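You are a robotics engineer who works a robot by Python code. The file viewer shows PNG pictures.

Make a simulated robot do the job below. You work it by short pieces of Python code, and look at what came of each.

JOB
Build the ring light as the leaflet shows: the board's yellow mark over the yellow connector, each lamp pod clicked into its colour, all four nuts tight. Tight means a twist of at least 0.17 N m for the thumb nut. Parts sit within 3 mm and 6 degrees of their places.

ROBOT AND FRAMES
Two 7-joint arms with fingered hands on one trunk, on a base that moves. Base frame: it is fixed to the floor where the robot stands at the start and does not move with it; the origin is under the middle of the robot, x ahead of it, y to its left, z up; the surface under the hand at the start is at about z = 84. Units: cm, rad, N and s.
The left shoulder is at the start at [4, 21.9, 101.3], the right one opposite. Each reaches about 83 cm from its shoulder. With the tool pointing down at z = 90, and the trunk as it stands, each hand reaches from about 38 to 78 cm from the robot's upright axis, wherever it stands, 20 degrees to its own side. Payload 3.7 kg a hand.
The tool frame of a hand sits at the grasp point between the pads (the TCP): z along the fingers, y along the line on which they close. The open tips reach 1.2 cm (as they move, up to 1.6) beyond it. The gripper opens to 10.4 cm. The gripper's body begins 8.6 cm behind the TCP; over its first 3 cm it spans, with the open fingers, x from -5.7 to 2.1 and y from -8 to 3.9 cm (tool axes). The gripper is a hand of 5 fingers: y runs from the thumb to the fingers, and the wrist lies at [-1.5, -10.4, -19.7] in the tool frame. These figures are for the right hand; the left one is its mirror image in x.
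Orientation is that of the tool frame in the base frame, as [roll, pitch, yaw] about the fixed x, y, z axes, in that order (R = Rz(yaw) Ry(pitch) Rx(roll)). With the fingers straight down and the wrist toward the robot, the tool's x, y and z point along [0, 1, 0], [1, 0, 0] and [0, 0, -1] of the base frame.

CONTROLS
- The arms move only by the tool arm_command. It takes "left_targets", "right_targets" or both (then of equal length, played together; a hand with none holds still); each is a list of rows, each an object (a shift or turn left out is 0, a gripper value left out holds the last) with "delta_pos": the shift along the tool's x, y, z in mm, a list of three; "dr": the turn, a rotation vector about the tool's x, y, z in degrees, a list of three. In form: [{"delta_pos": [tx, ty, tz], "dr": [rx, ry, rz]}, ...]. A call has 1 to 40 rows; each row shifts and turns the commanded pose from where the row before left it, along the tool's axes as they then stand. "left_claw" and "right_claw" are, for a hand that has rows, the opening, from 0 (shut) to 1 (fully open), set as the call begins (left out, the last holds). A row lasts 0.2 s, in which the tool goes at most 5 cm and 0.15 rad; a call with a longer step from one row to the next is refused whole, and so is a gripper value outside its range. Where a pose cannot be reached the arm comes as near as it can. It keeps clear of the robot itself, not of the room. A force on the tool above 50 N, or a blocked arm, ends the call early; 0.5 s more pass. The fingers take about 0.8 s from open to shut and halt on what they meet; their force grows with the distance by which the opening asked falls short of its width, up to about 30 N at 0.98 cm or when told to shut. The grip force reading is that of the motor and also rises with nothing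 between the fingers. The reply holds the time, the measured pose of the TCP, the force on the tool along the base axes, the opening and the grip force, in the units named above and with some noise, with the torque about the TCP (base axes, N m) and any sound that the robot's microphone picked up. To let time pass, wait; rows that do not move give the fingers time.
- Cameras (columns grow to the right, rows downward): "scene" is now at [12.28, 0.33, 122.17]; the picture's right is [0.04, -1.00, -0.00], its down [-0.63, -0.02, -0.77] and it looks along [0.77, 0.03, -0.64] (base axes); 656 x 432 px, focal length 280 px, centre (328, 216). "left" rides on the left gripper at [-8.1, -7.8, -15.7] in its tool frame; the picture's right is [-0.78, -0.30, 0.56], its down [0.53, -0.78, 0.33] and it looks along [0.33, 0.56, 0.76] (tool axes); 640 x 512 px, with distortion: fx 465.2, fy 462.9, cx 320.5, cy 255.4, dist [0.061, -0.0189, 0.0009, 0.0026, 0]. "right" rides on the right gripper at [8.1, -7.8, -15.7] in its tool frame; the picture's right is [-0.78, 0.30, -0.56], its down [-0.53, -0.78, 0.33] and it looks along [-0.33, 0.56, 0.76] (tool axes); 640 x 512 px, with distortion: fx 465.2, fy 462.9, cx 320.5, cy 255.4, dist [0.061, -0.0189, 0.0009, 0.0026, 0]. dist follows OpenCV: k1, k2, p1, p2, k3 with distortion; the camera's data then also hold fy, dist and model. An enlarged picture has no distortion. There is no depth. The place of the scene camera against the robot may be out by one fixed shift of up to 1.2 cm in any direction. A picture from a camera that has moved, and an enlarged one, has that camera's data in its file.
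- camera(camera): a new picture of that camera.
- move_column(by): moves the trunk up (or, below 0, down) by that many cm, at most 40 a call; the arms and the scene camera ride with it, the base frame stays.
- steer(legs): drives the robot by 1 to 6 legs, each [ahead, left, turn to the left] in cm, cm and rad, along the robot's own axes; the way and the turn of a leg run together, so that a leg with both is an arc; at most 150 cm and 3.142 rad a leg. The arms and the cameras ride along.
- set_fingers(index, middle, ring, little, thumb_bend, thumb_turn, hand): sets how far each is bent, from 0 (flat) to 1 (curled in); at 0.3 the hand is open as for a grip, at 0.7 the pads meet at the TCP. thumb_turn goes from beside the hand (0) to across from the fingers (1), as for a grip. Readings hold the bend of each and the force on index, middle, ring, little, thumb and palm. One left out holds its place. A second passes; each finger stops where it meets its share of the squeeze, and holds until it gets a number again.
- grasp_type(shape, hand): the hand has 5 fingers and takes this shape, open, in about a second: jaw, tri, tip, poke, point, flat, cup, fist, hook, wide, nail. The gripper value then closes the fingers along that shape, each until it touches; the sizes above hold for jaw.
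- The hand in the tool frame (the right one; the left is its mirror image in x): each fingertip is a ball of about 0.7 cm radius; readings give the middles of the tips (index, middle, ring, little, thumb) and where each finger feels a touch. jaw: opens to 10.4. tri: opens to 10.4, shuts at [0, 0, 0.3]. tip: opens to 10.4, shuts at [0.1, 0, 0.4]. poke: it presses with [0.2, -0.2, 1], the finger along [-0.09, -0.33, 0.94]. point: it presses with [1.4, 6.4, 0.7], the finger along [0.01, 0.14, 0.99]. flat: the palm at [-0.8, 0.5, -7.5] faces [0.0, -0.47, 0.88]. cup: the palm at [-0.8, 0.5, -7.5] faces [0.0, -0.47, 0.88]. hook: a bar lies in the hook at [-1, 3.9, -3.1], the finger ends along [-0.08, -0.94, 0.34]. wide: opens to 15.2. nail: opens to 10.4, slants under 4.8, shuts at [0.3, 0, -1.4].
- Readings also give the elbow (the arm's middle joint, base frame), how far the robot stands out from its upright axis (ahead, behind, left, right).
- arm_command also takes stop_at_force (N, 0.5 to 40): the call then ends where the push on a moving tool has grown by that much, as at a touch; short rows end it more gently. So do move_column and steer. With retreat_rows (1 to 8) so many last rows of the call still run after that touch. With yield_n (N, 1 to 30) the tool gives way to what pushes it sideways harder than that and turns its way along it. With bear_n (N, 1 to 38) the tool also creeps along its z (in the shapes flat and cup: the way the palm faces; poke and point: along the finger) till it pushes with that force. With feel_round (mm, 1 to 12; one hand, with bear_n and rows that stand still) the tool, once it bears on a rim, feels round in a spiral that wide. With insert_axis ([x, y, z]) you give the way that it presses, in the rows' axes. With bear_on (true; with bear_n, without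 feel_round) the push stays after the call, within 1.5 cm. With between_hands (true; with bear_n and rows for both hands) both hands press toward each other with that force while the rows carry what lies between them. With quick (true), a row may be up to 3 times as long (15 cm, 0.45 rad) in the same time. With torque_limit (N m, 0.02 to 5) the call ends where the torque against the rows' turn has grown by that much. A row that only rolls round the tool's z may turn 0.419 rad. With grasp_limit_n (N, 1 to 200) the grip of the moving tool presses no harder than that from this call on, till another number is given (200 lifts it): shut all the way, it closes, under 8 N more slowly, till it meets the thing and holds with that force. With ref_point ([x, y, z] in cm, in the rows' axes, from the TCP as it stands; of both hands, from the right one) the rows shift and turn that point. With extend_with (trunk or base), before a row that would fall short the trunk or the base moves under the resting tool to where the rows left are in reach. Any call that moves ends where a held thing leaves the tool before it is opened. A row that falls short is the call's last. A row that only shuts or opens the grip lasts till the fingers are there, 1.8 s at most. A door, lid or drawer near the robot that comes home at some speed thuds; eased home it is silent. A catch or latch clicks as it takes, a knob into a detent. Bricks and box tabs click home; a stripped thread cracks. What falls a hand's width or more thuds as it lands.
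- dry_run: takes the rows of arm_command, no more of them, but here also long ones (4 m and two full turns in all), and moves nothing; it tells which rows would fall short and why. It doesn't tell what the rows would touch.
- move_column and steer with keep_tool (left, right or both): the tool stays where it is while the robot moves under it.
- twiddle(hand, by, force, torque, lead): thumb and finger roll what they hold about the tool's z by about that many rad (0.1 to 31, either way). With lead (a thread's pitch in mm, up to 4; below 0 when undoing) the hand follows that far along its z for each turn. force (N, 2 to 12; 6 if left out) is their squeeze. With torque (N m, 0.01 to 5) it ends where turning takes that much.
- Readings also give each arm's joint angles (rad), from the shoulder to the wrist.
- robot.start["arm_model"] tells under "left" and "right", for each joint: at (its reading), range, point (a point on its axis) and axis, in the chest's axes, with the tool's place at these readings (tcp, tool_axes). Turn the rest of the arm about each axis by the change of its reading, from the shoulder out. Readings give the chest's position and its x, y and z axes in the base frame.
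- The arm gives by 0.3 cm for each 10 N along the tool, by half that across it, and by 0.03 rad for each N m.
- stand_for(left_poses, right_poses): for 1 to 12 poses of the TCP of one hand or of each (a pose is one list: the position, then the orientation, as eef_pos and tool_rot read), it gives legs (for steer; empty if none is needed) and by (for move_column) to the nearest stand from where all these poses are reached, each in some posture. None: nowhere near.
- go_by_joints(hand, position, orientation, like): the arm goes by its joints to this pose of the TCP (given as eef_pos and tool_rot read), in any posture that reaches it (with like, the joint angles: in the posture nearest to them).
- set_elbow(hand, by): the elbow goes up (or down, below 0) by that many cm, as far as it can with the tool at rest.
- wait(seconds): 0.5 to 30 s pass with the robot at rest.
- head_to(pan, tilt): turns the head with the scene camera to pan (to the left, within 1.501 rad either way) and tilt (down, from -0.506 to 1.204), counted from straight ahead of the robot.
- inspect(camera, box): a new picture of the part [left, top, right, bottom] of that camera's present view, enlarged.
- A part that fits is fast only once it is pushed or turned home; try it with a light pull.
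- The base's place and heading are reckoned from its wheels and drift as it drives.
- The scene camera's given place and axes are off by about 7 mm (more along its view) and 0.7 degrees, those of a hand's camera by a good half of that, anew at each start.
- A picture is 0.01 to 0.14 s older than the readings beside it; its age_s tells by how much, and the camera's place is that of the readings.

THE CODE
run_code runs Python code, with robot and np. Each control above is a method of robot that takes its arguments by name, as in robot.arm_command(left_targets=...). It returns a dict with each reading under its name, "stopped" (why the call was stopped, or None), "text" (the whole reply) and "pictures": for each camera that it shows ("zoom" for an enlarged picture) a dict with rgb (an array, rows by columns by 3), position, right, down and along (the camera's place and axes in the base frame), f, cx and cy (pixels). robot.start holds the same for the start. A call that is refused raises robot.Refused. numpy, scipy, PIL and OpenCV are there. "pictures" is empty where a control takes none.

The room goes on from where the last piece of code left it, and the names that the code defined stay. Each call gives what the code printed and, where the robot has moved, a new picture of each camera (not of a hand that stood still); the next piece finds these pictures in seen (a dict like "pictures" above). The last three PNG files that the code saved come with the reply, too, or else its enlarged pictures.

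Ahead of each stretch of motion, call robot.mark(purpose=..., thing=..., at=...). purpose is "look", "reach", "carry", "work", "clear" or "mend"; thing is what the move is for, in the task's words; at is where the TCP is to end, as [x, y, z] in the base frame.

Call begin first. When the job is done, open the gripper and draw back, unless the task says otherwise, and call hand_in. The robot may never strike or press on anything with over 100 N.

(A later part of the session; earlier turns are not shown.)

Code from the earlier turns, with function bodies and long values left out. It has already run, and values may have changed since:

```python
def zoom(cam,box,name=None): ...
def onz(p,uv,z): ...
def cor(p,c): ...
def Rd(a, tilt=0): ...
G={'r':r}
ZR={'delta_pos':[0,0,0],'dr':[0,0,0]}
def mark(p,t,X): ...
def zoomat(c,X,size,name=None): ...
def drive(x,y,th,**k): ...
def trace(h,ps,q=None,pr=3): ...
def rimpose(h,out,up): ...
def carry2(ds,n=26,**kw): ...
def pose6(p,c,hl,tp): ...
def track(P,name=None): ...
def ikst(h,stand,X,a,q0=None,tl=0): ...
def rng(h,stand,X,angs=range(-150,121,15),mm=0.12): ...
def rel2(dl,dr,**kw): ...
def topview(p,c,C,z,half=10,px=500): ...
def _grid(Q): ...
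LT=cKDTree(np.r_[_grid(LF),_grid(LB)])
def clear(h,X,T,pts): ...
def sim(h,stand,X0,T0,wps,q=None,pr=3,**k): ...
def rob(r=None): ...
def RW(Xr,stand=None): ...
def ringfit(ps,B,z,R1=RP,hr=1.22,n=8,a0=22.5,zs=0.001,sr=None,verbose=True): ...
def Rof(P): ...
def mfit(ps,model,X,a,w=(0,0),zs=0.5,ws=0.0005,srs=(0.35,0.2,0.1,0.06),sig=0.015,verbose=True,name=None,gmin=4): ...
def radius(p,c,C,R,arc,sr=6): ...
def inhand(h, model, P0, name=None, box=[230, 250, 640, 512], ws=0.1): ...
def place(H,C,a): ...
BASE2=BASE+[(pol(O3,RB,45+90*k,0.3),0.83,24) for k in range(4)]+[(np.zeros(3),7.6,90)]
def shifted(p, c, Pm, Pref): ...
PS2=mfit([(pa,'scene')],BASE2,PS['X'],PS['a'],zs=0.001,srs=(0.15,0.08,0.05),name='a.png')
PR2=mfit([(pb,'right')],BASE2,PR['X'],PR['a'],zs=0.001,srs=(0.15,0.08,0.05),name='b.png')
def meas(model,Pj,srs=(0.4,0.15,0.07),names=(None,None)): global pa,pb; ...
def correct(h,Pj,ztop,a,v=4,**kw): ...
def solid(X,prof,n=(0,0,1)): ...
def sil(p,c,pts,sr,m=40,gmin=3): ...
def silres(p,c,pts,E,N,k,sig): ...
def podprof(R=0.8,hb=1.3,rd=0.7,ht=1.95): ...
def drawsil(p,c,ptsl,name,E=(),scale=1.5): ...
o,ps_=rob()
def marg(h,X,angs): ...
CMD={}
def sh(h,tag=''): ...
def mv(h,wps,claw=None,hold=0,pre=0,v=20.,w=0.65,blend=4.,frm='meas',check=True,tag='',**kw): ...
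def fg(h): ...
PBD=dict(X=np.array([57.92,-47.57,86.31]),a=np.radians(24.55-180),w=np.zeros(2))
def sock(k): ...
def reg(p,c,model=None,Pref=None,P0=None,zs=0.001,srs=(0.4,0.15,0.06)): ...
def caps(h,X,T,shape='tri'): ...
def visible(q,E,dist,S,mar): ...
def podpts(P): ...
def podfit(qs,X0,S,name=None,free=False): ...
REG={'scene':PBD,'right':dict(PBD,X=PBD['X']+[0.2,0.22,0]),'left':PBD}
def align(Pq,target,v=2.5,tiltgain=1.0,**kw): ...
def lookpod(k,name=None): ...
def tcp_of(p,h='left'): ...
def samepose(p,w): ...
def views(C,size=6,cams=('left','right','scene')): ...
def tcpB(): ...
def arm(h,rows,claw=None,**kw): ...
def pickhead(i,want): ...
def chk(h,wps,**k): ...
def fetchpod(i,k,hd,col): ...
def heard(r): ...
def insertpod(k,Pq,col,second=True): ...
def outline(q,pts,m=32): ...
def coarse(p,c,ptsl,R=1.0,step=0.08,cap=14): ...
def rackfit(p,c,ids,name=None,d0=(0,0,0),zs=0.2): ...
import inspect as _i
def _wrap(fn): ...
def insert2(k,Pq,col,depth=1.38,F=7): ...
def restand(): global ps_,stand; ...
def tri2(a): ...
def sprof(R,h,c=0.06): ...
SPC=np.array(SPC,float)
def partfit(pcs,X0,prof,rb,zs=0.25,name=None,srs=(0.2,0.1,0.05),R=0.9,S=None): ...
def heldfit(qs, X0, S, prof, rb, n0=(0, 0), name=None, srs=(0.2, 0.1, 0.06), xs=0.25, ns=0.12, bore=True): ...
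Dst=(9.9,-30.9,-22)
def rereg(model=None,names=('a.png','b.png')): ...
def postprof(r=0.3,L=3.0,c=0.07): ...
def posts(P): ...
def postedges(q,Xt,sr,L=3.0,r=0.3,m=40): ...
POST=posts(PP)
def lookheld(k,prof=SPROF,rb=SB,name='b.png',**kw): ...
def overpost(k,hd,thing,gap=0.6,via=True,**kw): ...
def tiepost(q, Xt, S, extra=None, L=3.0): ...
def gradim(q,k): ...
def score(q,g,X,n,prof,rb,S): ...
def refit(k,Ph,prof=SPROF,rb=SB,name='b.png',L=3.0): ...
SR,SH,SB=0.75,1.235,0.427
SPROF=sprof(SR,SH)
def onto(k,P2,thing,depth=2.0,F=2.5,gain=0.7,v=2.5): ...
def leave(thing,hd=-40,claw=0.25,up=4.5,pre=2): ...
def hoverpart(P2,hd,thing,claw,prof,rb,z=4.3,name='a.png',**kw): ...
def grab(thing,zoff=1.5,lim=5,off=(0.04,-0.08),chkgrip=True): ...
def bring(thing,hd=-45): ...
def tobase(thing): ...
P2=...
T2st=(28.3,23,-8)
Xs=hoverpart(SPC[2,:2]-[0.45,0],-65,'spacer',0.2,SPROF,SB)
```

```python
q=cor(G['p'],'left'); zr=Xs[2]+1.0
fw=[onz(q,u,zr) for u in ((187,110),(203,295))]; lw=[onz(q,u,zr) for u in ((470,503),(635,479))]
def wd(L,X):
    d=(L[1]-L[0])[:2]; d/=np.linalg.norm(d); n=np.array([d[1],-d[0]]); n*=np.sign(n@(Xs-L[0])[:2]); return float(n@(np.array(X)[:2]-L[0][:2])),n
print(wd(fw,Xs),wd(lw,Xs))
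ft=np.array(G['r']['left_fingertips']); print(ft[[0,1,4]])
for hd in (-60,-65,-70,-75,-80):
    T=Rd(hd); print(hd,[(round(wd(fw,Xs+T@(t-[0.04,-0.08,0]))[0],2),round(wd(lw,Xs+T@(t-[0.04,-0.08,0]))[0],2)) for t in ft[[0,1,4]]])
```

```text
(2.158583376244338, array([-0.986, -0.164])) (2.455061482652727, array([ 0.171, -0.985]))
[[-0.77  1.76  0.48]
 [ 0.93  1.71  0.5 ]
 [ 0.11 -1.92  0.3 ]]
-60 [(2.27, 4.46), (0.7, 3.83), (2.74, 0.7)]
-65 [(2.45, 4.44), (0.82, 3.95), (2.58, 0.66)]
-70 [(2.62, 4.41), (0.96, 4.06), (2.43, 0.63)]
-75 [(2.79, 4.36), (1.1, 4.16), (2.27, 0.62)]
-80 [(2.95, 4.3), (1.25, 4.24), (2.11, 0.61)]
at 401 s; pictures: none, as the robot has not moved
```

```python
def grab(thing,zoff=1.5,lim=5,off=(0.04,-0.08),hd=None,claw=None):
    X,T=CMD['left']; T2=T if hd is None else Rd(hd); dl=G['rel']-T2@T.T@G['Tc']@np.r_[off,zoff]; assert np.linalg.norm(dl[:2])<1.5 and -3.6<dl[2]<0.3,dl
    mark('reach',thing,X+dl)
    r=mv('left',[(X+dl+[0,0,1.5],T2,8,0.4),(X+dl,T2,4)],frm='cmd',claw=claw,tag='down')
    if max(r['left_finger forces'])>0.6:
        fg('left'); print('TOUCH'); return False
    r=arm('left',[ZR]*2,claw=0.0,grasp_limit_n=lim); sh('left','grip'); fg('left')
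    ft=np.array(r['left_fingertips']); ff=r['left_finger forces']
    return abs(ft[0,1]-ft[1,1])<0.5 and min(ff[0],ff[1],ff[4])>0.6
if grab('spacer',off=(0.04,-0.3),hd=-70,zoff=1.52):
    bring('spacer',-55); zoom('left',[270,290,400,410],'a.png')
    if G['r']['left_finger forces'][4]>1:
        tobase('spacer'); G['foot']=np.array([0.03,0,1.45]); G['nt']=np.array([0,0,-1.])
        overpost(2,-70,'spacer'); Ph=lookheld(2); P2=refit(2,Ph)
else: zoom('left',[270,290,400,410],'a.png')
```

```text
down t 402.7 [93.58 43.03 85.69] hd -69.8 tilt [ 0.1 -0. ] F [0.0, -0.3, 0.1] gap 2.07 ff [0.1, 0.0, 0.5] m-c [-0.02  0.02  0.09]  
grip t 403.7 [93.63 43.04 85.78] hd -69.8 tilt [ 0.1 -0.1] F [0.6, 1.5, 1.6] gap 0.58 ff [5.4, 2.0, 4.7] m-c [0.03 0.03 0.18]  
   tips [[-0.82, 0.62, 0.39], [0.92, 0.91, 0.42], [-0.02, -1.25, 0.28]] touch [[-0.59, 0.64, 0.78], [0.48, 0.57, 0.39], [-0.02, -0.67, 0.31]]
[42.2 31.6 19.5 29. ]
lift t 407.6 [72.26 33.16 98.97] hd -62.4 tilt [-0.2 -0. ] F [0.0, 0.2, -0.2] gap 0.42 ff [3.1, 2.1, 5.1] m-c [ 0.02 -0.1  -0.02]  
   tips [[-0.97, 0.71, 0.45], [0.92, 0.9, 0.35], [0.03, -1.18, 0.35]] touch [[-0.61, 0.45, 0.44], [0.55, 0.53, 0.38], [-0.01, -0.68, 0.25]]
drive [10.91, -29.68, -0.381] dt 3.6 None
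   tips [[-0.97, 0.71, 0.45], [0.92, 0.9, 0.35], [0.03, -1.18, 0.35]] touch [[-0.53, 0.43, 0.43], [0.5, 0.58, 0.36], [0.1, -0.7, 0.33]]
X [ 58.37 -47.4   86.31] a -154.31 w [0. 0.] inl 153/173
X [ 58.2  -47.34  86.31] a -154.33 w [-0.   0.1] inl 116/159
over t 414.0 [ 60.33 -41.58  92.04] hd -70.2 tilt [-0.  0.] F [-0.1, -0.4, 0.2] gap 0.42 ff [3.3, 2.3, 5.0] m-c [-0.09 -0.05 -0.09]  
   tips [[-0.97, 0.71, 0.45], [0.92, 0.9, 0.35], [0.03, -1.18, 0.35]] touch [[-0.57, 0.4, 0.39], [0.54, 0.58, 0.35], [0.06, -0.59, 0.26]]
  held 107/120 foot [0.05 0.   1.5 ] tilt [ 3.1 -1.6] sd [0.01 0.01 0.01] [0.5 0.7] off [-0.2  -0.15  0.61] regL [0.06 0.07 0.01]
  tie [ 0.01 -0.01]  tie [-0.02  0.  ]  tie [ 0.02 -0.  ]  depth best [-0.24  0.  ] -0.24
  held 122/130 foot [-0.02 -0.1   1.31] tilt [ 1.9 -2. ] off [-0.3  -0.07  0.79]
at 414 s; pictures: scene, right, left, a.png, b.png
```

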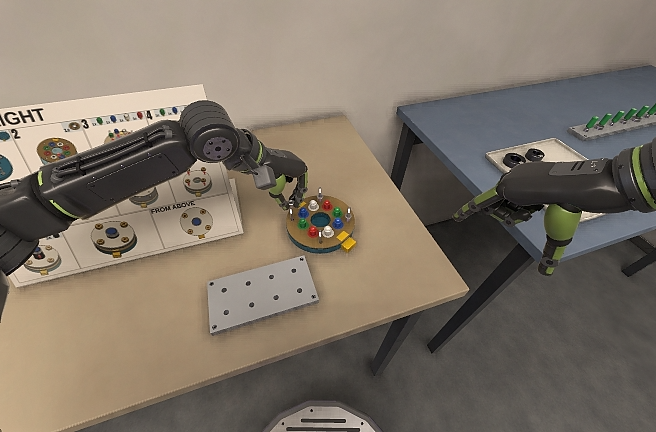

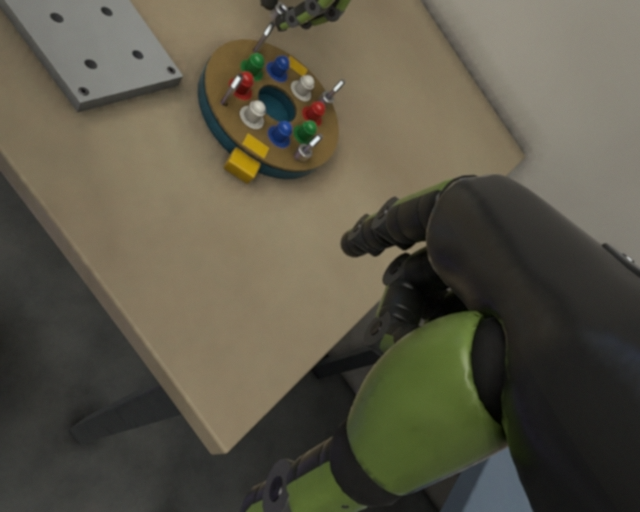

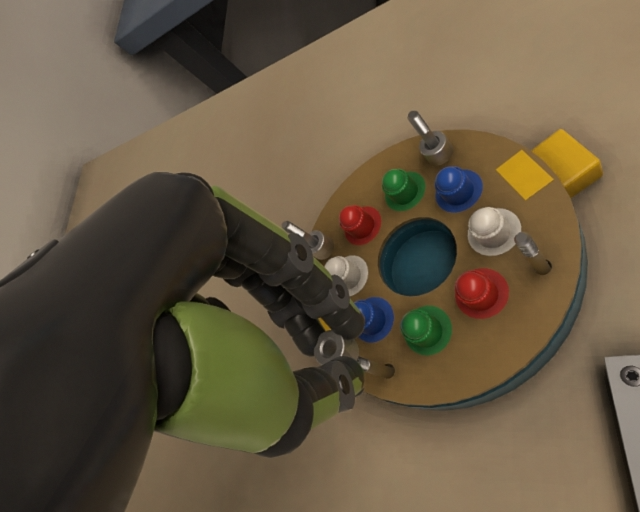

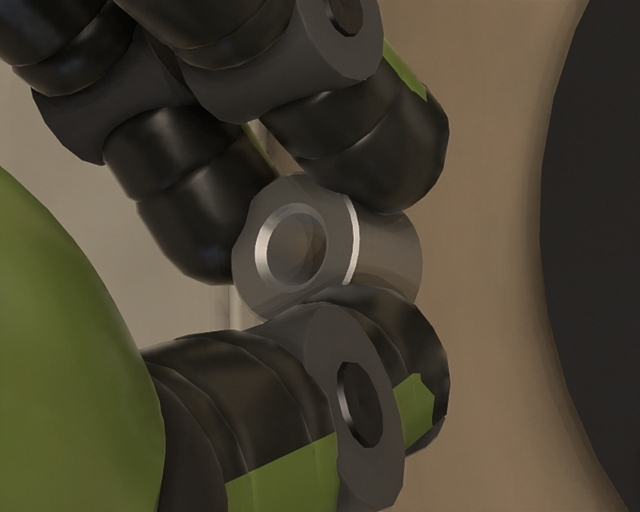

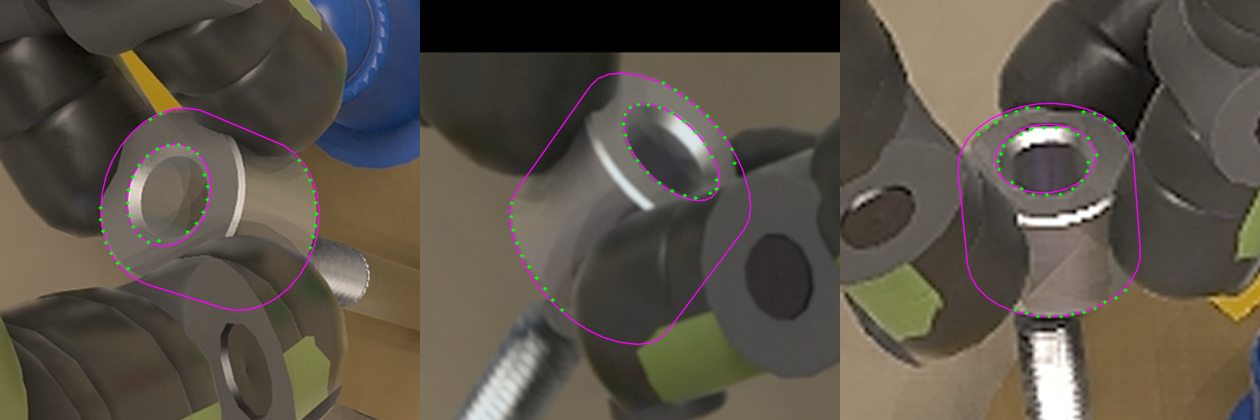

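```python
r=onto(2,P2,'spacer'); zoomat('scene',POST[2]-[0,0,1.5],6,'a.png')
for st in [(27,12,0,114.5),(28,12,-8,114.5),(27,14,-8,114.5)]:
    for a in (-85,-75,-65,-55):
        o=ikst('left',st,np.r_[88.2,14.2,85.8],a); print(st,a,round(o[2],2) if o[1]<0.15 else None,clear('left',np.r_[88.2,14.2,85.8],Rd(a),o[3]))
L_=LT.data; print(L_.min(0),L_.max(0),[np.round(L_[(abs(L_[:,2]-z)<0.6)&(L_[:,1]>7)][:,:2].max(0),1) for z in (86,92,98,104)])
```

```text
onto t 416.4 [ 60.54 -41.45  89.34] hd -70.4 tilt [ 1.4 -1.2] F [0.9, 0.5, 0.1] gap 0.36 ff [3.3, 3.5, 6.2] m-c [-0.11 -0.02 -0.01]  
   tips [[-0.97, 0.71, 0.45], [0.92, 0.9, 0.35], [0.03, -1.18, 0.35]] touch [[-0.67, 0.37, 0.34], [0.51, 0.62, 0.42], [0.03, -0.64, 0.29]]
  sunk 2.01
(27, 12, 0, 114.5) -85 0.51 [21.3, 11.6, 1.5, 9.4]
(27, 12, 0, 114.5) -75 0.59 [23.6, 11.1, 1.2, 7.5]
(27, 12, 0, 114.5) -65 0.65 [25.3, 10.3, 1.1, 5.6]
(27, 12, 0, 114.5) -55 0.69 [26.4, 9.5, 1.2, 3.7]
(28, 12, -8, 114.5) -85 0.78 [24.6, 11.6, 1.5, 9.4]
(28, 12, -8, 114.5) -75 0.87 [26.3, 11.1, 1.2, 7.5]
(28, 12, -8, 114.5) -65 0.91 [27.6, 10.3, 1.1, 5.6]
(28, 12, -8, 114.5) -55 0.94 [28.4, 9.5, 1.2, 3.7]
(27, 14, -8, 114.5) -85 0.74 [24.3, 11.6, 1.5, 9.4]
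(27, 14, -8, 114.5) -75 0.8 [26.1, 11.1, 1.2, 7.5]
(27, 14, -8, 114.5) -65 0.84 [27.4, 10.3, 1.1, 5.6]
(27, 14, -8, 114.5) -55 0.87 [28.3, 9.5, 1.2, 3.7]
[ 61.5 -34.1  84.3] [ 94.8  10.1 110.4] [array([93.8, 10. ]), array([90.3,  9.8]), array([86.9,  9.5]), array([83.4,  9.2])]
at 416 s; pictures: scene, left, a.png
```

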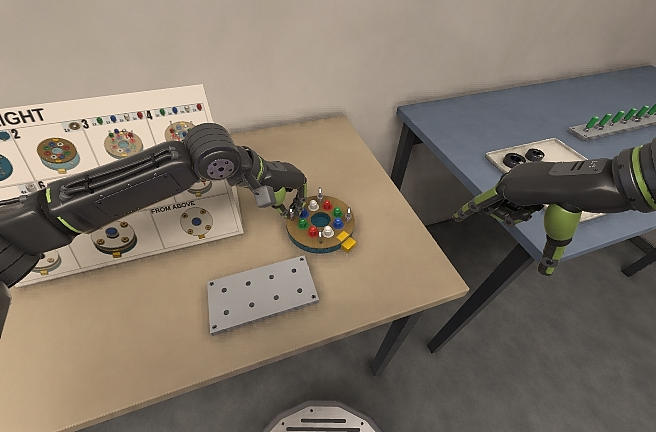

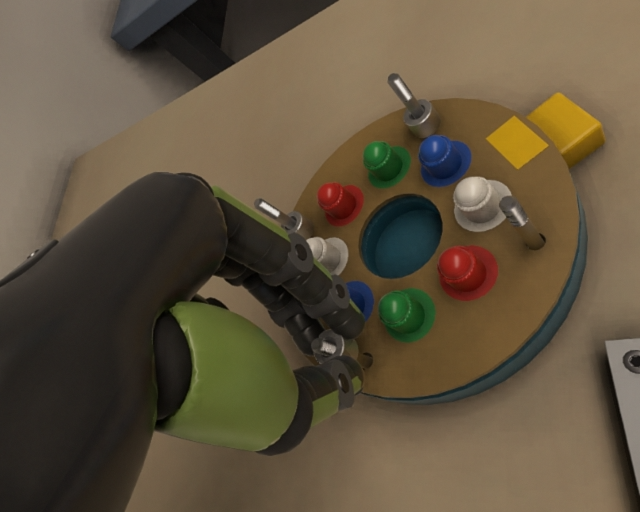

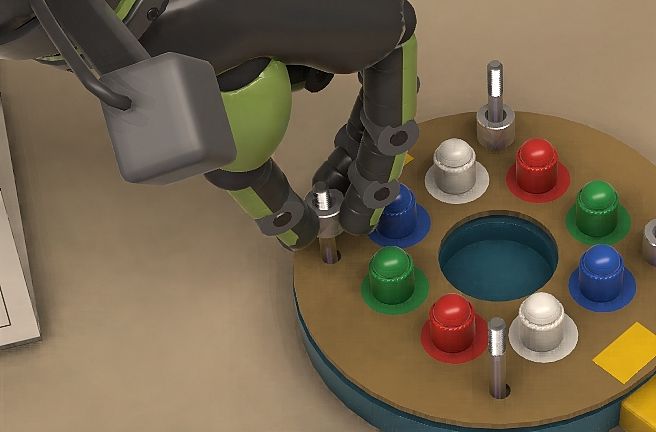

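```python
leave('spacer',-45,claw=0.2); zoomat('scene',PBD['X']+[0,0,1],14,'c.png')
T3st=(27.6,13,-6)
mark('reach','spacer',RW([43,15,99],T3st)); drive(*T3st); restand()
pS=zoomat('scene',np.array([89,15,85.]),12,'a.png'); pL=zoomat('left',np.array([86,11,86.]),18,'b.png')
```

```text
up t 419.7 [ 56.39 -31.71  99.16] hd -66.6 tilt [ 0.  -0.5] F [-0.1, -0.9, -0.4] gap 2.02 ff [0.0, 0.1, 0.1] m-c [-0.01  0.02  0.11]  
drive [27.73, 12.92, -0.103] dt 10.7 None
at 431 s; pictures: scene, right, left, c.png, a.png, b.png
```

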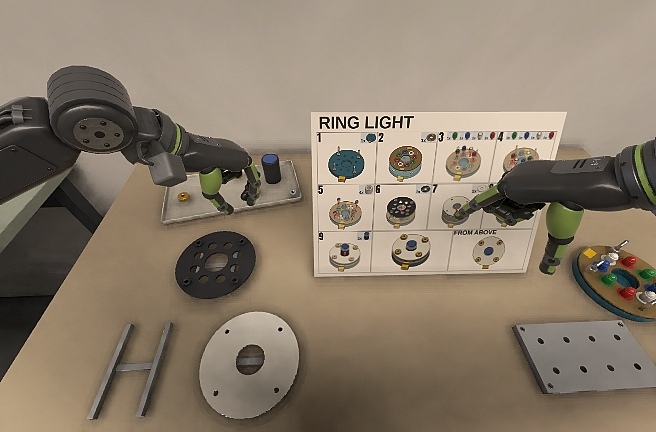

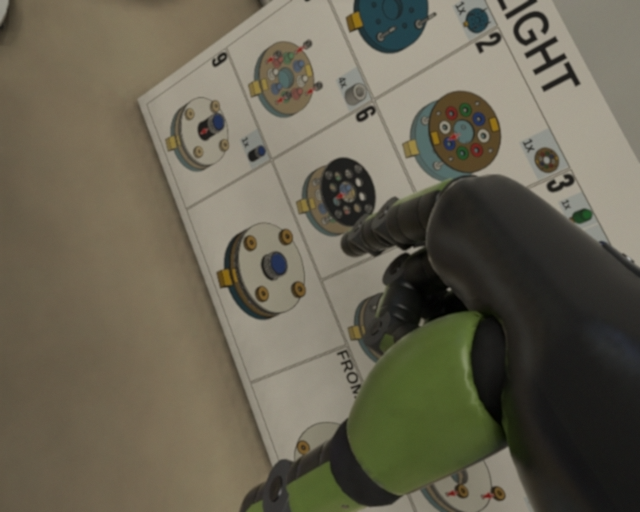

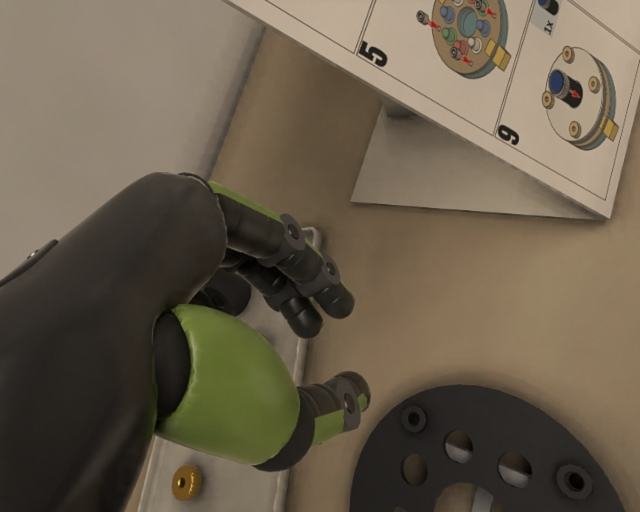

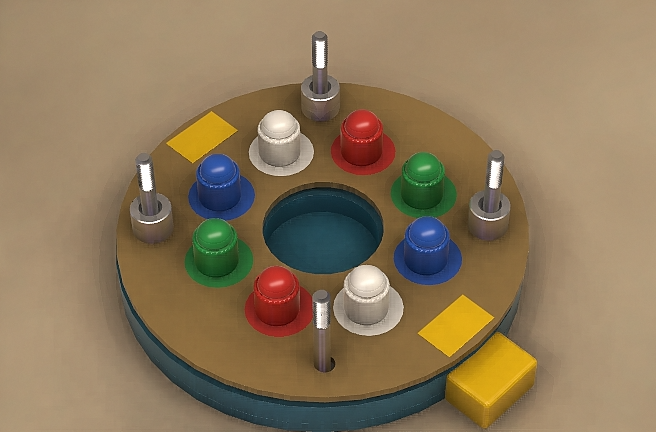

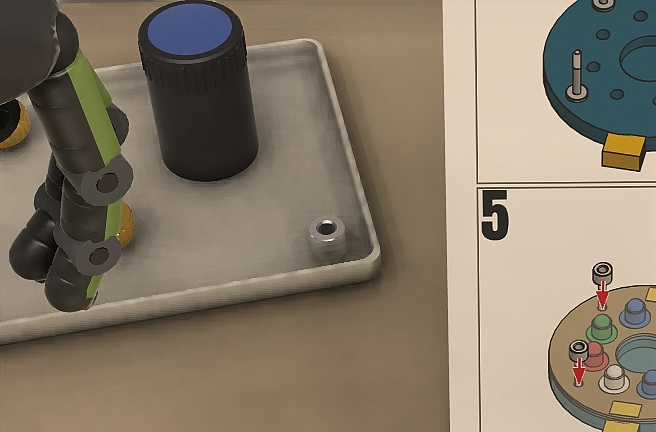

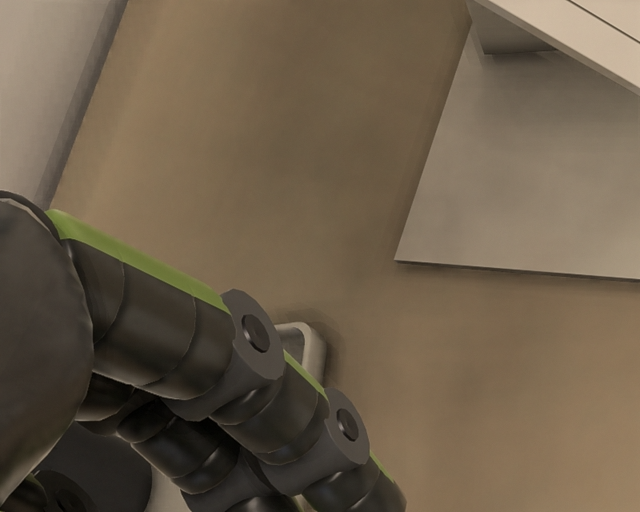

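```python
from scipy.spatial import cKDTree
L_=LT.data; LT=cKDTree(L_[(L_[:,0]<80.5+0.058*(L_[:,1]-9))])
qS=cor(pS,'scene'); X3=onz(qS,(326,229),85.12)-[0.45,0,0]; print(X3, onz(qS,(203,155),83.9))
Xs=hoverpart(X3,-80,'spacer',0.2,SPROF,SB,z=4.6)
fg('left')
```

```text
[87.853 15.198 85.12 ] [94.622 20.674 83.9  ]
[26.6 12.7  6.3  8.9]
hover t 434.2 [87.81 14.95 89.13] hd -79.9 tilt [-0.   0.2] F [0.2, -0.1, -0.2] gap 2.02 ff [0.1, 0.1, 0.1] m-c [-0.03 -0.17  0.13]  
part [87.89 15.26 84.27] sd [0.03 0.02 0.06] inl 62/63
rel [ 0.12  0.23 -4.86]
   tips [[-0.92, 1.82, 0.44], [0.86, 1.78, 0.4], [0.0, -1.87, 0.32]] touch None
at 434 s; pictures: scene, left, a.png
```

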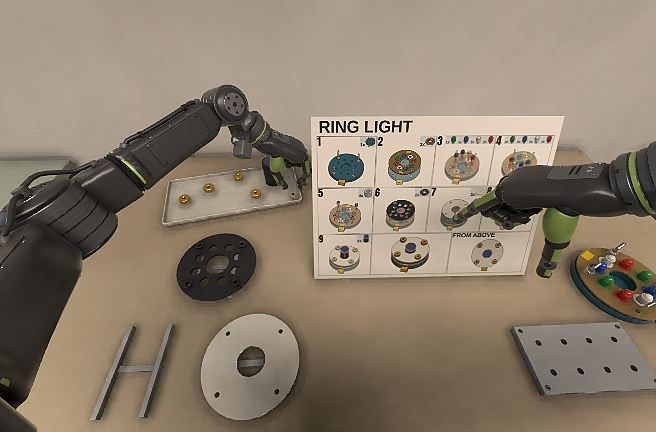

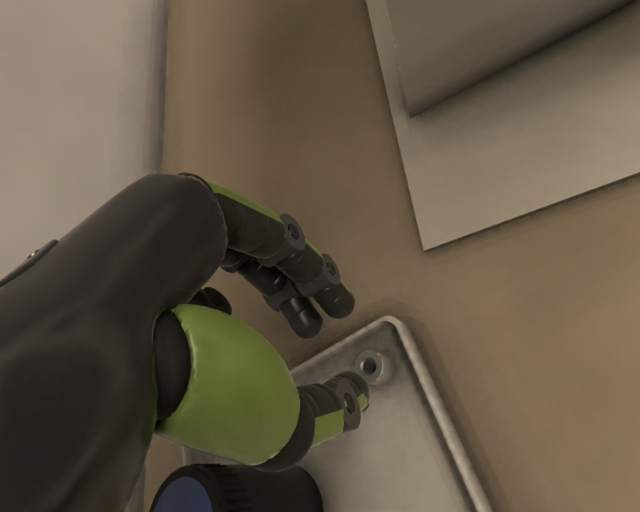

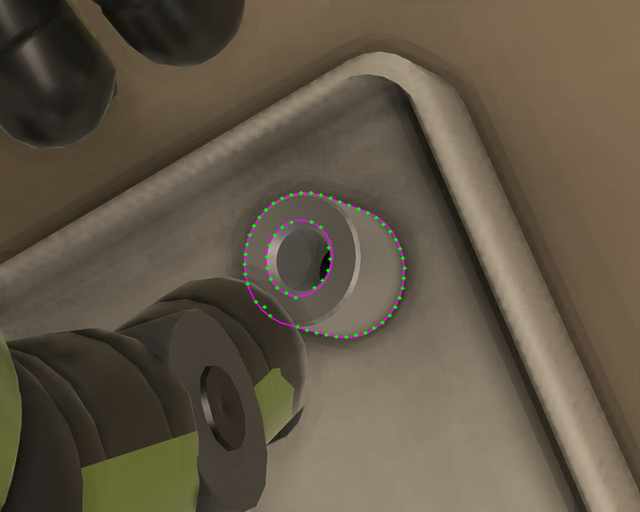

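```python
q=cor(G['p'],'left'); zr=Xs[2]+1.0
rw=[onz(q,u,zr) for u in ((340,86),(10,285))]; fw=[onz(q,u,zr) for u in ((420,115),(605,505))]; print(wd(rw,Xs),wd(fw,Xs))
X,T=CMD['left']; dl=G['rel']-G['Tc']@np.array([0.0,0.58,2.03]); y=T[:,1]
assert wd(rw,Xs)[0]>1.65
mark('reach','spacer',X+dl)
r=mv('left',[(X+dl+[0,0,1.0],T,6,0.3),(X+dl,T,3)],frm='cmd',tag='down'); fg('left')
if max(r['left_finger forces'])<2.5:
    X,T=CMD['left']; mark('work','spacer',X-1.35*y)
    r=mv('left',[(X-1.35*y,T,1.8)],frm='cmd',check=False,stop_at_force=3,tag='rake'); fg('left')
p=zoom('left',[270,270,410,410]); Xc,Tc=tcp_of(p); G['p']=p
Xs=partfit([(p,'left')],Xc+Tc@[0,0.7,2.03],SPROF,SB,name='a.png',zs=0.1,R=0.7); print(Tc.T@(Xs-Xc)); G['rel']=Xs-Xc; G['Tc']=Tc
```

```text
(1.6610377257284359, array([-0.187,  0.982])) (1.9600440158971202, array([0.979, 0.203]))
down t 435.3 [87.97 15.98 86.35] hd -79.9 tilt [0.1 0.2] F [-0.1, 0.4, 1.4] gap 2.01 ff [0.3, 0.6, 0.1] m-c [0.08 0.05 0.12]  
   tips [[-0.92, 1.82, 0.44], [0.86, 1.78, 0.4], [0.0, -1.87, 0.32]] touch [None, [1.37, 2.29, 0.96], None]
rake t 436.5 [87.62 17.31 86.19] hd -79.9 tilt [-0.   0.2] F [-0.4, -0.5, -0.2] gap 2.01 ff [0.1, 0.0, 0.0] m-c [-0.03  0.03 -0.03]  
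   tips [[-0.92, 1.82, 0.44], [0.86, 1.78, 0.4], [0.0, -1.87, 0.32]] touch None
part [87.7  16.63 84.27] sd [0.03 0.02 0.05] inl 65/66
[-0.027  0.685  1.954]
at 436 s; pictures: scene, left, a.png
```

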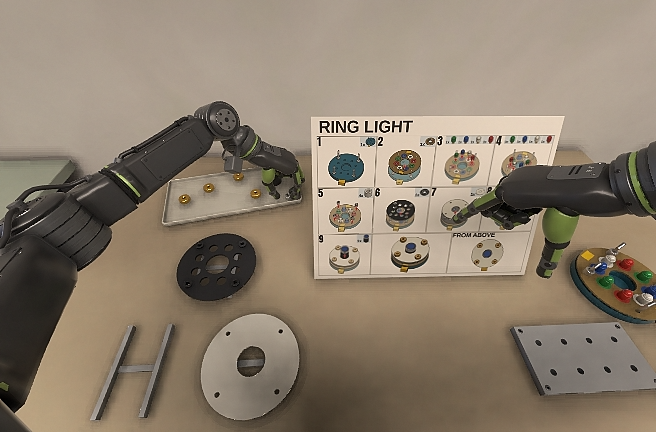

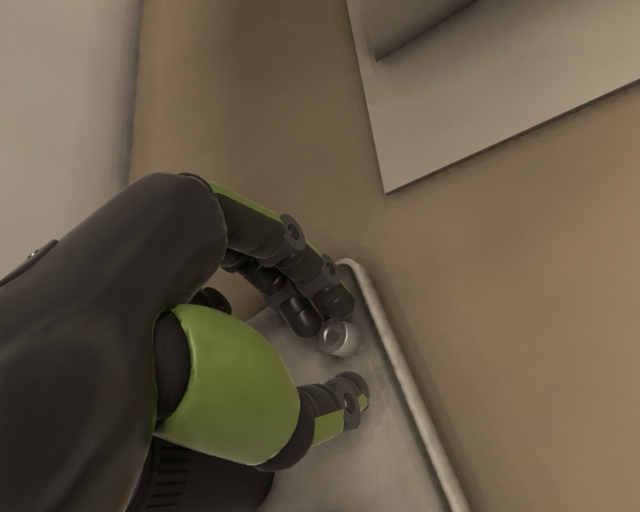

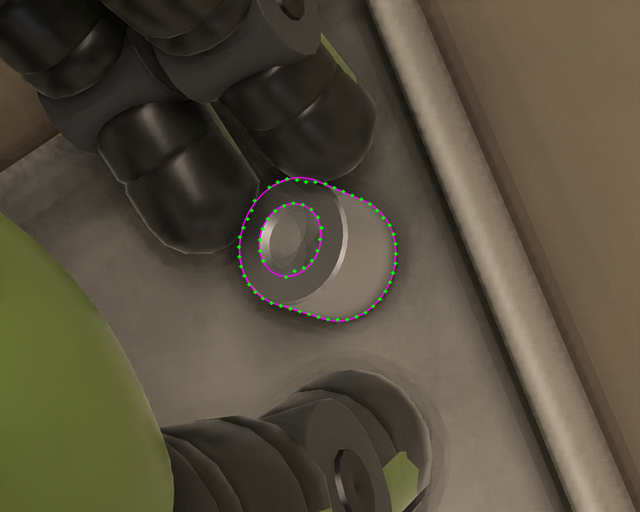

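```python
X,T=CMD['left']; dl=G['rel']-G['Tc']@np.array([0.03,0.05,1.48]); mark('reach','spacer',X+dl)
r=mv('left',[(X+dl,T,2.5)],frm='cmd',check=False,tag='centre')
r=arm('left',[ZR]*2,claw=0.0,grasp_limit_n=5); sh('left','grip'); fg('left')
ft=np.array(r['left_fingertips']); ff=r['left_finger forces']
if abs(ft[0,1]-ft[1,1])<0.5 and min(ff[0],ff[1],ff[4])>0.6:
    X,T=CMD['left']; Xc_=RW([43,15,99]); mark('carry','spacer',Xc_)
    wp=[(X+[0,0,2],T,5,0.5),(X+[-3,3,8],T,15,3),(Xc_,Rd(ps_-45),20)]; print(chk('left',wp))
    mv('left',wp,frm='cmd',tag='lift'); fg('left'); zoom('left',[270,290,400,410],'a.png')
    if G['r']['left_finger forces'][4]>1:
        tobase('spacer'); G['foot']=np.array([0.03,0,1.45]); G['nt']=np.array([0,0,-1.])
        overpost(3,-70,'spacer'); Ph=lookheld(3); P2=refit(3,Ph)
else: zoom('left',[270,290,400,410],'a.png')
```

```text
centre t 437.1 [87.74 16.63 85.8 ] hd -79.9 tilt [-0.   0.2] F [1.0, -0.2, -0.2] gap 2.01 ff [0.0, 0.0, 0.0] m-c [ 0.03 -0.01  0.04]  
grip t 438.6 [87.73 16.63 85.82] hd -79.9 tilt [-0.   0.2] F [0.5, -0.2, -0.4] gap 0.72 ff [2.5, 3.0, 4.4] m-c [ 0.01 -0.01  0.04]  
   tips [[-0.93, 0.87, 0.38], [0.96, 1.12, 0.32], [0.06, -1.16, 0.3]] touch [[-0.53, 0.5, 0.45], [0.46, 0.8, 0.46], [-0.03, -0.66, 0.32]]
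[27.4 14.2  7.9 10.5]
lift t 442.0 [72.13 23.4  98.87] hd -51.0 tilt [ 0.  -0.2] F [-0.1, 0.0, 0.0] gap 0.72 ff [2.5, 3.5, 4.7] m-c [ 0.07 -0.01 -0.09]  
   tips [[-0.85, 0.81, 0.48], [0.82, 1.07, 0.44], [0.06, -1.16, 0.3]] touch [[-0.43, 0.45, 0.37], [0.52, 0.75, 0.46], [-0.02, -0.61, 0.31]]
drive [9.97, -30.82, -0.378] dt 3.5 None
   tips [[-0.85, 0.81, 0.48], [0.98, 1.1, 0.36], [0.06, -1.16, 0.3]] touch [[-0.5, 0.51, 0.4], [0.55, 0.64, 0.44], [-0.02, -0.72, 0.3]]
X [ 58.96 -46.86  86.31] a -154.10 w [ 0. -0.] inl 147/172
X [ 58.94 -46.69  86.31] a -154.05 w [-0.  0.] inl 125/159
over t 448.1 [ 53.07 -44.6   92.01] hd -70.0 tilt [-0.   0.2] F [0.2, -0.1, 0.0] gap 0.62 ff [2.1, 2.5, 4.0] m-c [-0.05 -0.04 -0.12]  
   tips [[-0.85, 0.81, 0.48], [0.98, 1.1, 0.36], [0.06, -1.16, 0.3]] touch [[-0.54, 0.52, 0.4], [0.54, 0.7, 0.38], [-0.09, -0.63, 0.37]]
  held 100/121 foot [ 0.09 -0.03  1.5 ] tilt [ 0.3 -2.5] sd [0.01 0.01 0.01] [0.5 0.6] off [-0.03  0.17  0.55] regL [-0.01 -0.   -0.03]
  tie [-0.02 -0.01]  tie [-0.02 -0.01]  tie [-0.   -0.01]  depth best [0.   0.08] 0.0
  held 103/117 foot [ 0.07 -0.01  1.48] tilt [ 0.2 -2.8] off [-0.03  0.15  0.57]
at 448 s; pictures: scene, right, left, a.png, b.png
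```

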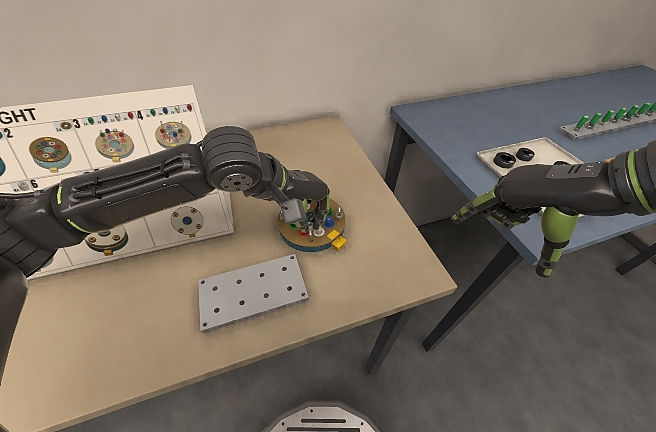

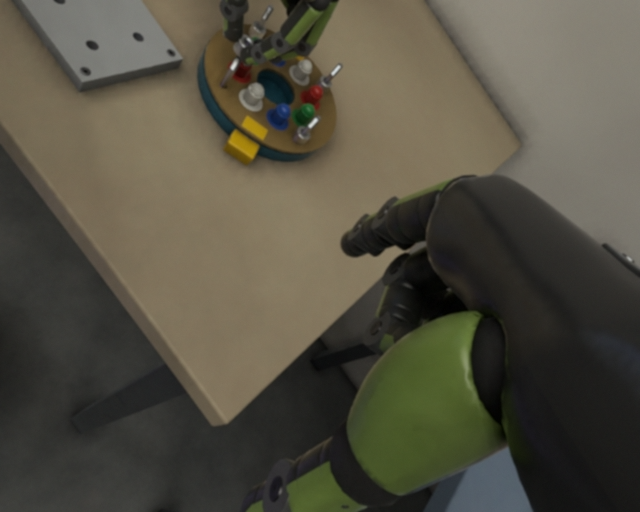

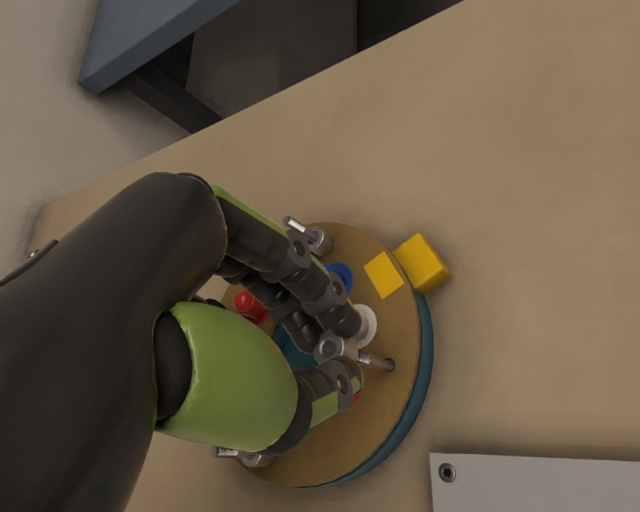

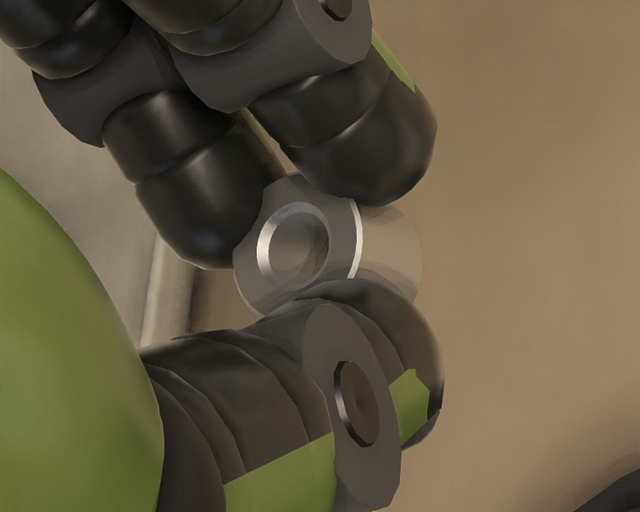

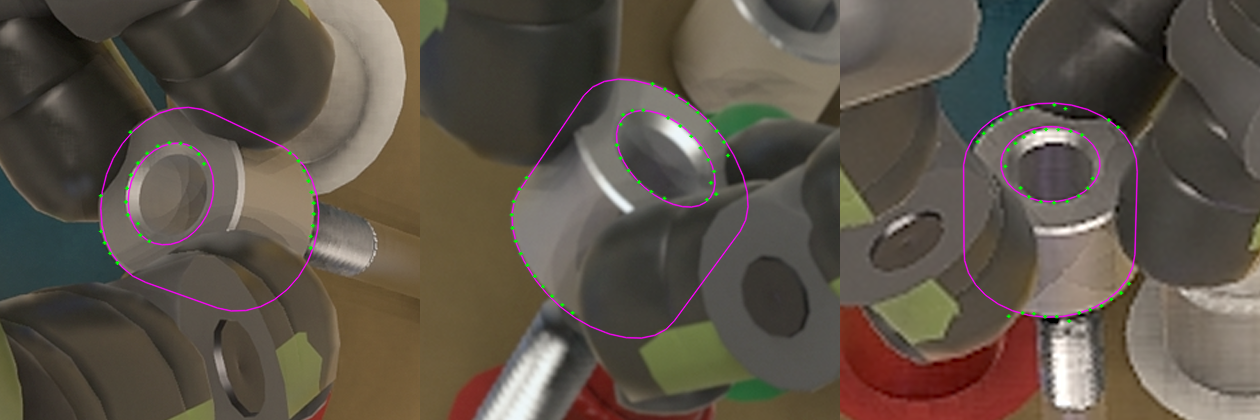

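```python
r=onto(3,P2,'spacer',depth=1.9); zoomat('right',POST[3]-[0,0,1.5],6,'a.png')
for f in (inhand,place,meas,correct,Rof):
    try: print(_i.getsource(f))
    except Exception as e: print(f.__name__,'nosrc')
print(BASE2); print(PS2,PR2)
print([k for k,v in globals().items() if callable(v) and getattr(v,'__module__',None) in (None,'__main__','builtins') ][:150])
```

```text
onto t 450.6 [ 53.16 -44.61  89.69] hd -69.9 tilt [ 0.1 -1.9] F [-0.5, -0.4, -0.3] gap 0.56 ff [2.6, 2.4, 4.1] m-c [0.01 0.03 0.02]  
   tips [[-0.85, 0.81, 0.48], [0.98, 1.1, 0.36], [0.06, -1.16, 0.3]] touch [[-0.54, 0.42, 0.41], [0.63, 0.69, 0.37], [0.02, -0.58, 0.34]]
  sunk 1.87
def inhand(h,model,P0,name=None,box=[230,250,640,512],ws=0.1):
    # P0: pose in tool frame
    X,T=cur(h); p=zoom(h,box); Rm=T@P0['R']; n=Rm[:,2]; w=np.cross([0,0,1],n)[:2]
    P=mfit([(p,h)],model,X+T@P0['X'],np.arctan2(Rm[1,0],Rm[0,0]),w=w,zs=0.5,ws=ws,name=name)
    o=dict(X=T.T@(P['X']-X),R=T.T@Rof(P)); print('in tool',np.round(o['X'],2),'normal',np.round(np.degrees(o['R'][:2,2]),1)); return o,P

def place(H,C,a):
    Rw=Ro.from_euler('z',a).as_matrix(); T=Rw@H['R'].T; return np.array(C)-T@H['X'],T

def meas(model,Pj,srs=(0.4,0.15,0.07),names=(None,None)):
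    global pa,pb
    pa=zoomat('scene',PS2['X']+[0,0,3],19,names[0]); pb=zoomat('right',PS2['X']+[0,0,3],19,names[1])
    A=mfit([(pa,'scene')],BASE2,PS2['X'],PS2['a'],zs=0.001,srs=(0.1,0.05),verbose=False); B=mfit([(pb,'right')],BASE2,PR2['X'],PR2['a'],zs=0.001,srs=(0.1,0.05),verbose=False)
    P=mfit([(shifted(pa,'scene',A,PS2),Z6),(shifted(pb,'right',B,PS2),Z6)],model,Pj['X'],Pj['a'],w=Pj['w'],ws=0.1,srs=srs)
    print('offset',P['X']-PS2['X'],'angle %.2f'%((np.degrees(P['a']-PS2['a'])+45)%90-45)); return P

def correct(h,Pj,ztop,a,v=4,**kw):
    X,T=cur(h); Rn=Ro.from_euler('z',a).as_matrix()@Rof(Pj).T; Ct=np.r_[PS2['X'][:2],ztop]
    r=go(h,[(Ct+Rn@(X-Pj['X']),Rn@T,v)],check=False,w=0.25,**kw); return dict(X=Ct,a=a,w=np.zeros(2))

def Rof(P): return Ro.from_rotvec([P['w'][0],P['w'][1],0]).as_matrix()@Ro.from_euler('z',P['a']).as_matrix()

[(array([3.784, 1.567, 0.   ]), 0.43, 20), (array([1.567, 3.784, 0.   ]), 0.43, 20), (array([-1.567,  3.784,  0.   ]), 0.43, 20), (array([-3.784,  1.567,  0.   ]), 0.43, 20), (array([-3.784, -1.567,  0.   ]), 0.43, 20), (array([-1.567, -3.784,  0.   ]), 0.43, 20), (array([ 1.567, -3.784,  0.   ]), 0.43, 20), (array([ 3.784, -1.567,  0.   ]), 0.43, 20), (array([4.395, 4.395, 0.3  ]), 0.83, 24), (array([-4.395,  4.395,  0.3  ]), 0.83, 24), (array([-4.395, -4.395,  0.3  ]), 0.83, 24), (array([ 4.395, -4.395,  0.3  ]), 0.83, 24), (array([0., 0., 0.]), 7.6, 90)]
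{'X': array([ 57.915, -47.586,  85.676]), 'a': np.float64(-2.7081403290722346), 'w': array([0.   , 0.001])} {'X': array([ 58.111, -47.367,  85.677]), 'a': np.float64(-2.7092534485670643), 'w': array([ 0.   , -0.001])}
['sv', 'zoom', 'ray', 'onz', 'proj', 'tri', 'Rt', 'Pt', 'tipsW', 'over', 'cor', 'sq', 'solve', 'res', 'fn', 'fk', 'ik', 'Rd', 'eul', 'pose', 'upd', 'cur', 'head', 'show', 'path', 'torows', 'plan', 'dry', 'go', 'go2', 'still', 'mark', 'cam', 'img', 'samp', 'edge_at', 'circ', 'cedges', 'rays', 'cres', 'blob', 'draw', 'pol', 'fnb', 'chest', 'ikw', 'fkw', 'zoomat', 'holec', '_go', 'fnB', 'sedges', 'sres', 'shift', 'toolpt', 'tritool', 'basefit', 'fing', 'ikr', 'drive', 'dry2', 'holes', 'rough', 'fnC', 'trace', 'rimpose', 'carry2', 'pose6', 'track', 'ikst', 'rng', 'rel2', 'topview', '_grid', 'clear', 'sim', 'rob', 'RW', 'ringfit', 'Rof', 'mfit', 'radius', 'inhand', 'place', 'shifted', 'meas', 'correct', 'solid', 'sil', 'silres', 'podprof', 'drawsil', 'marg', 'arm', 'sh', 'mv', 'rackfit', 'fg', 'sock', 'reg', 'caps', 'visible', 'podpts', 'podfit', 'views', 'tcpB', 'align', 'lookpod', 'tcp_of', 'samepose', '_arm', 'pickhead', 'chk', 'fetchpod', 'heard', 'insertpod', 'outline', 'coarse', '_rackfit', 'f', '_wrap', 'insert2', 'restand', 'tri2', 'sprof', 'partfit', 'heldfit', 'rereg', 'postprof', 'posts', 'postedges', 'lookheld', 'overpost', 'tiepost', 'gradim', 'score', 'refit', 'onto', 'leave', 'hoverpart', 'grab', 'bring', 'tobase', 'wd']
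at 451 s; pictures: scene, left, a.png
```

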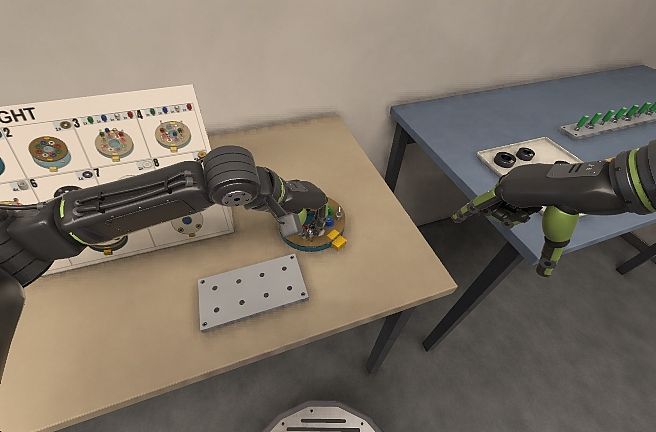

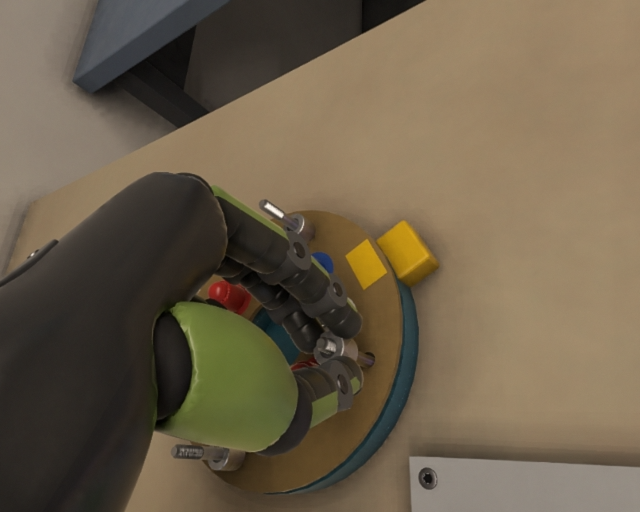

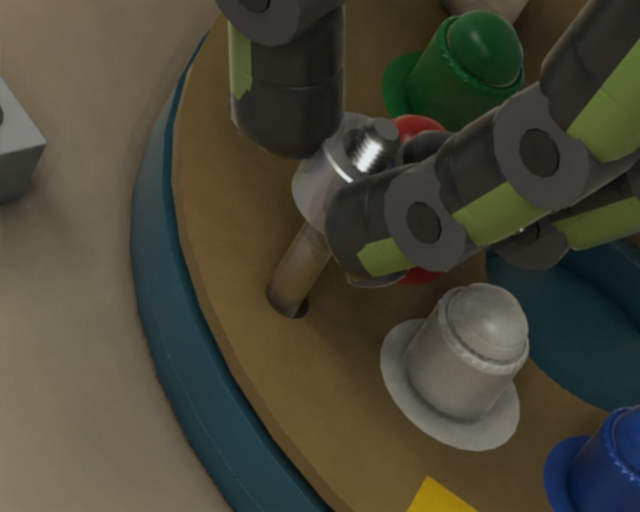

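```python
for k,v in list(globals().items()):
    if isinstance(v,dict) and 'R' in v and 'X' in v and np.shape(v['R'])==(3,3): print(k,np.round(v['X'],2),np.round(v['R'],3))
import linecache
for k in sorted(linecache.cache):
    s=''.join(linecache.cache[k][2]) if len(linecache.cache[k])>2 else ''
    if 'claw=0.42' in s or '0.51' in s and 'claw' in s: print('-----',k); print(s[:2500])
for st in [(20,10,-10,114.5),(16,2,-15,114.5)]:
    print(st,[(round(o[1],2),round(o[2],2)) for o in [ikst('left',st,np.r_[76,28.5,z],-22,tl=6) for z in (85.5,90)]])
```

```text
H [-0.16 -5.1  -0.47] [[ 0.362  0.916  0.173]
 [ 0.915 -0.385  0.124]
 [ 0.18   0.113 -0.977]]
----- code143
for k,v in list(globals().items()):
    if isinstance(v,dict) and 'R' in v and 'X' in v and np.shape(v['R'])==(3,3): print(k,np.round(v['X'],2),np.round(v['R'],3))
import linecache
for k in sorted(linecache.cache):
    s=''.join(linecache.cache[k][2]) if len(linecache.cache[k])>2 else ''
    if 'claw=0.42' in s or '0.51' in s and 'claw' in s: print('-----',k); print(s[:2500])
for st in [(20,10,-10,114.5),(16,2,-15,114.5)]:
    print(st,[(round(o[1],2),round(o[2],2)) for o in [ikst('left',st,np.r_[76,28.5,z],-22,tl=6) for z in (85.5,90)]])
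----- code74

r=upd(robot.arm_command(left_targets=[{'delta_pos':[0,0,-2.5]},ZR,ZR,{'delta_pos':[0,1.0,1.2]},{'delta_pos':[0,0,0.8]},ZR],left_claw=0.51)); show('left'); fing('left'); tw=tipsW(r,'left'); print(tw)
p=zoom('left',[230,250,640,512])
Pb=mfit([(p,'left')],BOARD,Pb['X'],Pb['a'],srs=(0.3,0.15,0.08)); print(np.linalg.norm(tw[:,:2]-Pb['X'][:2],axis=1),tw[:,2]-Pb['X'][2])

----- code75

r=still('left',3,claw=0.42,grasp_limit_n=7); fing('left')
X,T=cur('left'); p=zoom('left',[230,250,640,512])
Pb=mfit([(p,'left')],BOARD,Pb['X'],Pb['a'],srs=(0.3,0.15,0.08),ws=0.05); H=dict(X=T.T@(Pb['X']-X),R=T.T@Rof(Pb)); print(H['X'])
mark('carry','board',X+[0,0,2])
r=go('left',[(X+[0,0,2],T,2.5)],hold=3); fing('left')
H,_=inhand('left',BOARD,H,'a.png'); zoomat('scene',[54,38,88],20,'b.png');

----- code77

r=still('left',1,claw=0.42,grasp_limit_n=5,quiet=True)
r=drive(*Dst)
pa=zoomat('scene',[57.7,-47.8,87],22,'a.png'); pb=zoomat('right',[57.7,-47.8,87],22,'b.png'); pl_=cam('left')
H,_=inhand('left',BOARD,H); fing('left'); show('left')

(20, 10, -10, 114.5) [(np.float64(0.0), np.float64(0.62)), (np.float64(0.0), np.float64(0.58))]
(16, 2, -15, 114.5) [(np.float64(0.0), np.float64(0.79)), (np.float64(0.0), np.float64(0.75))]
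at 451 s; pictures: none, as the robot has not moved
```

```python
leave('spacer',-15,claw=0.2); zoomat('scene',REG['scene']['X']+[0,0,1],14,'c.png')
Rst=(18,5,-13)
mark('reach','black ring',RW([43,15,99],Rst)); drive(*Rst); restand()
pS=zoomat('scene',np.array([71.3,30.3,85.6]),20,'a.png'); pL=zoomat('left',np.array([71.3,30.3,85.6]),20,'b.png')
```

```text
up t 454.4 [ 55.41 -32.78  99.01] hd -36.8 tilt [ 0.2 -0.2] F [0.2, 0.1, -1.0] gap 1.96 ff [0.0, 0.0, 0.1] m-c [-0.04 -0.02  0.01]  
drive [17.88, 3.98, -0.232] dt 2.5 None
at 457 s; pictures: scene, right, left, c.png, a.png, b.png
```

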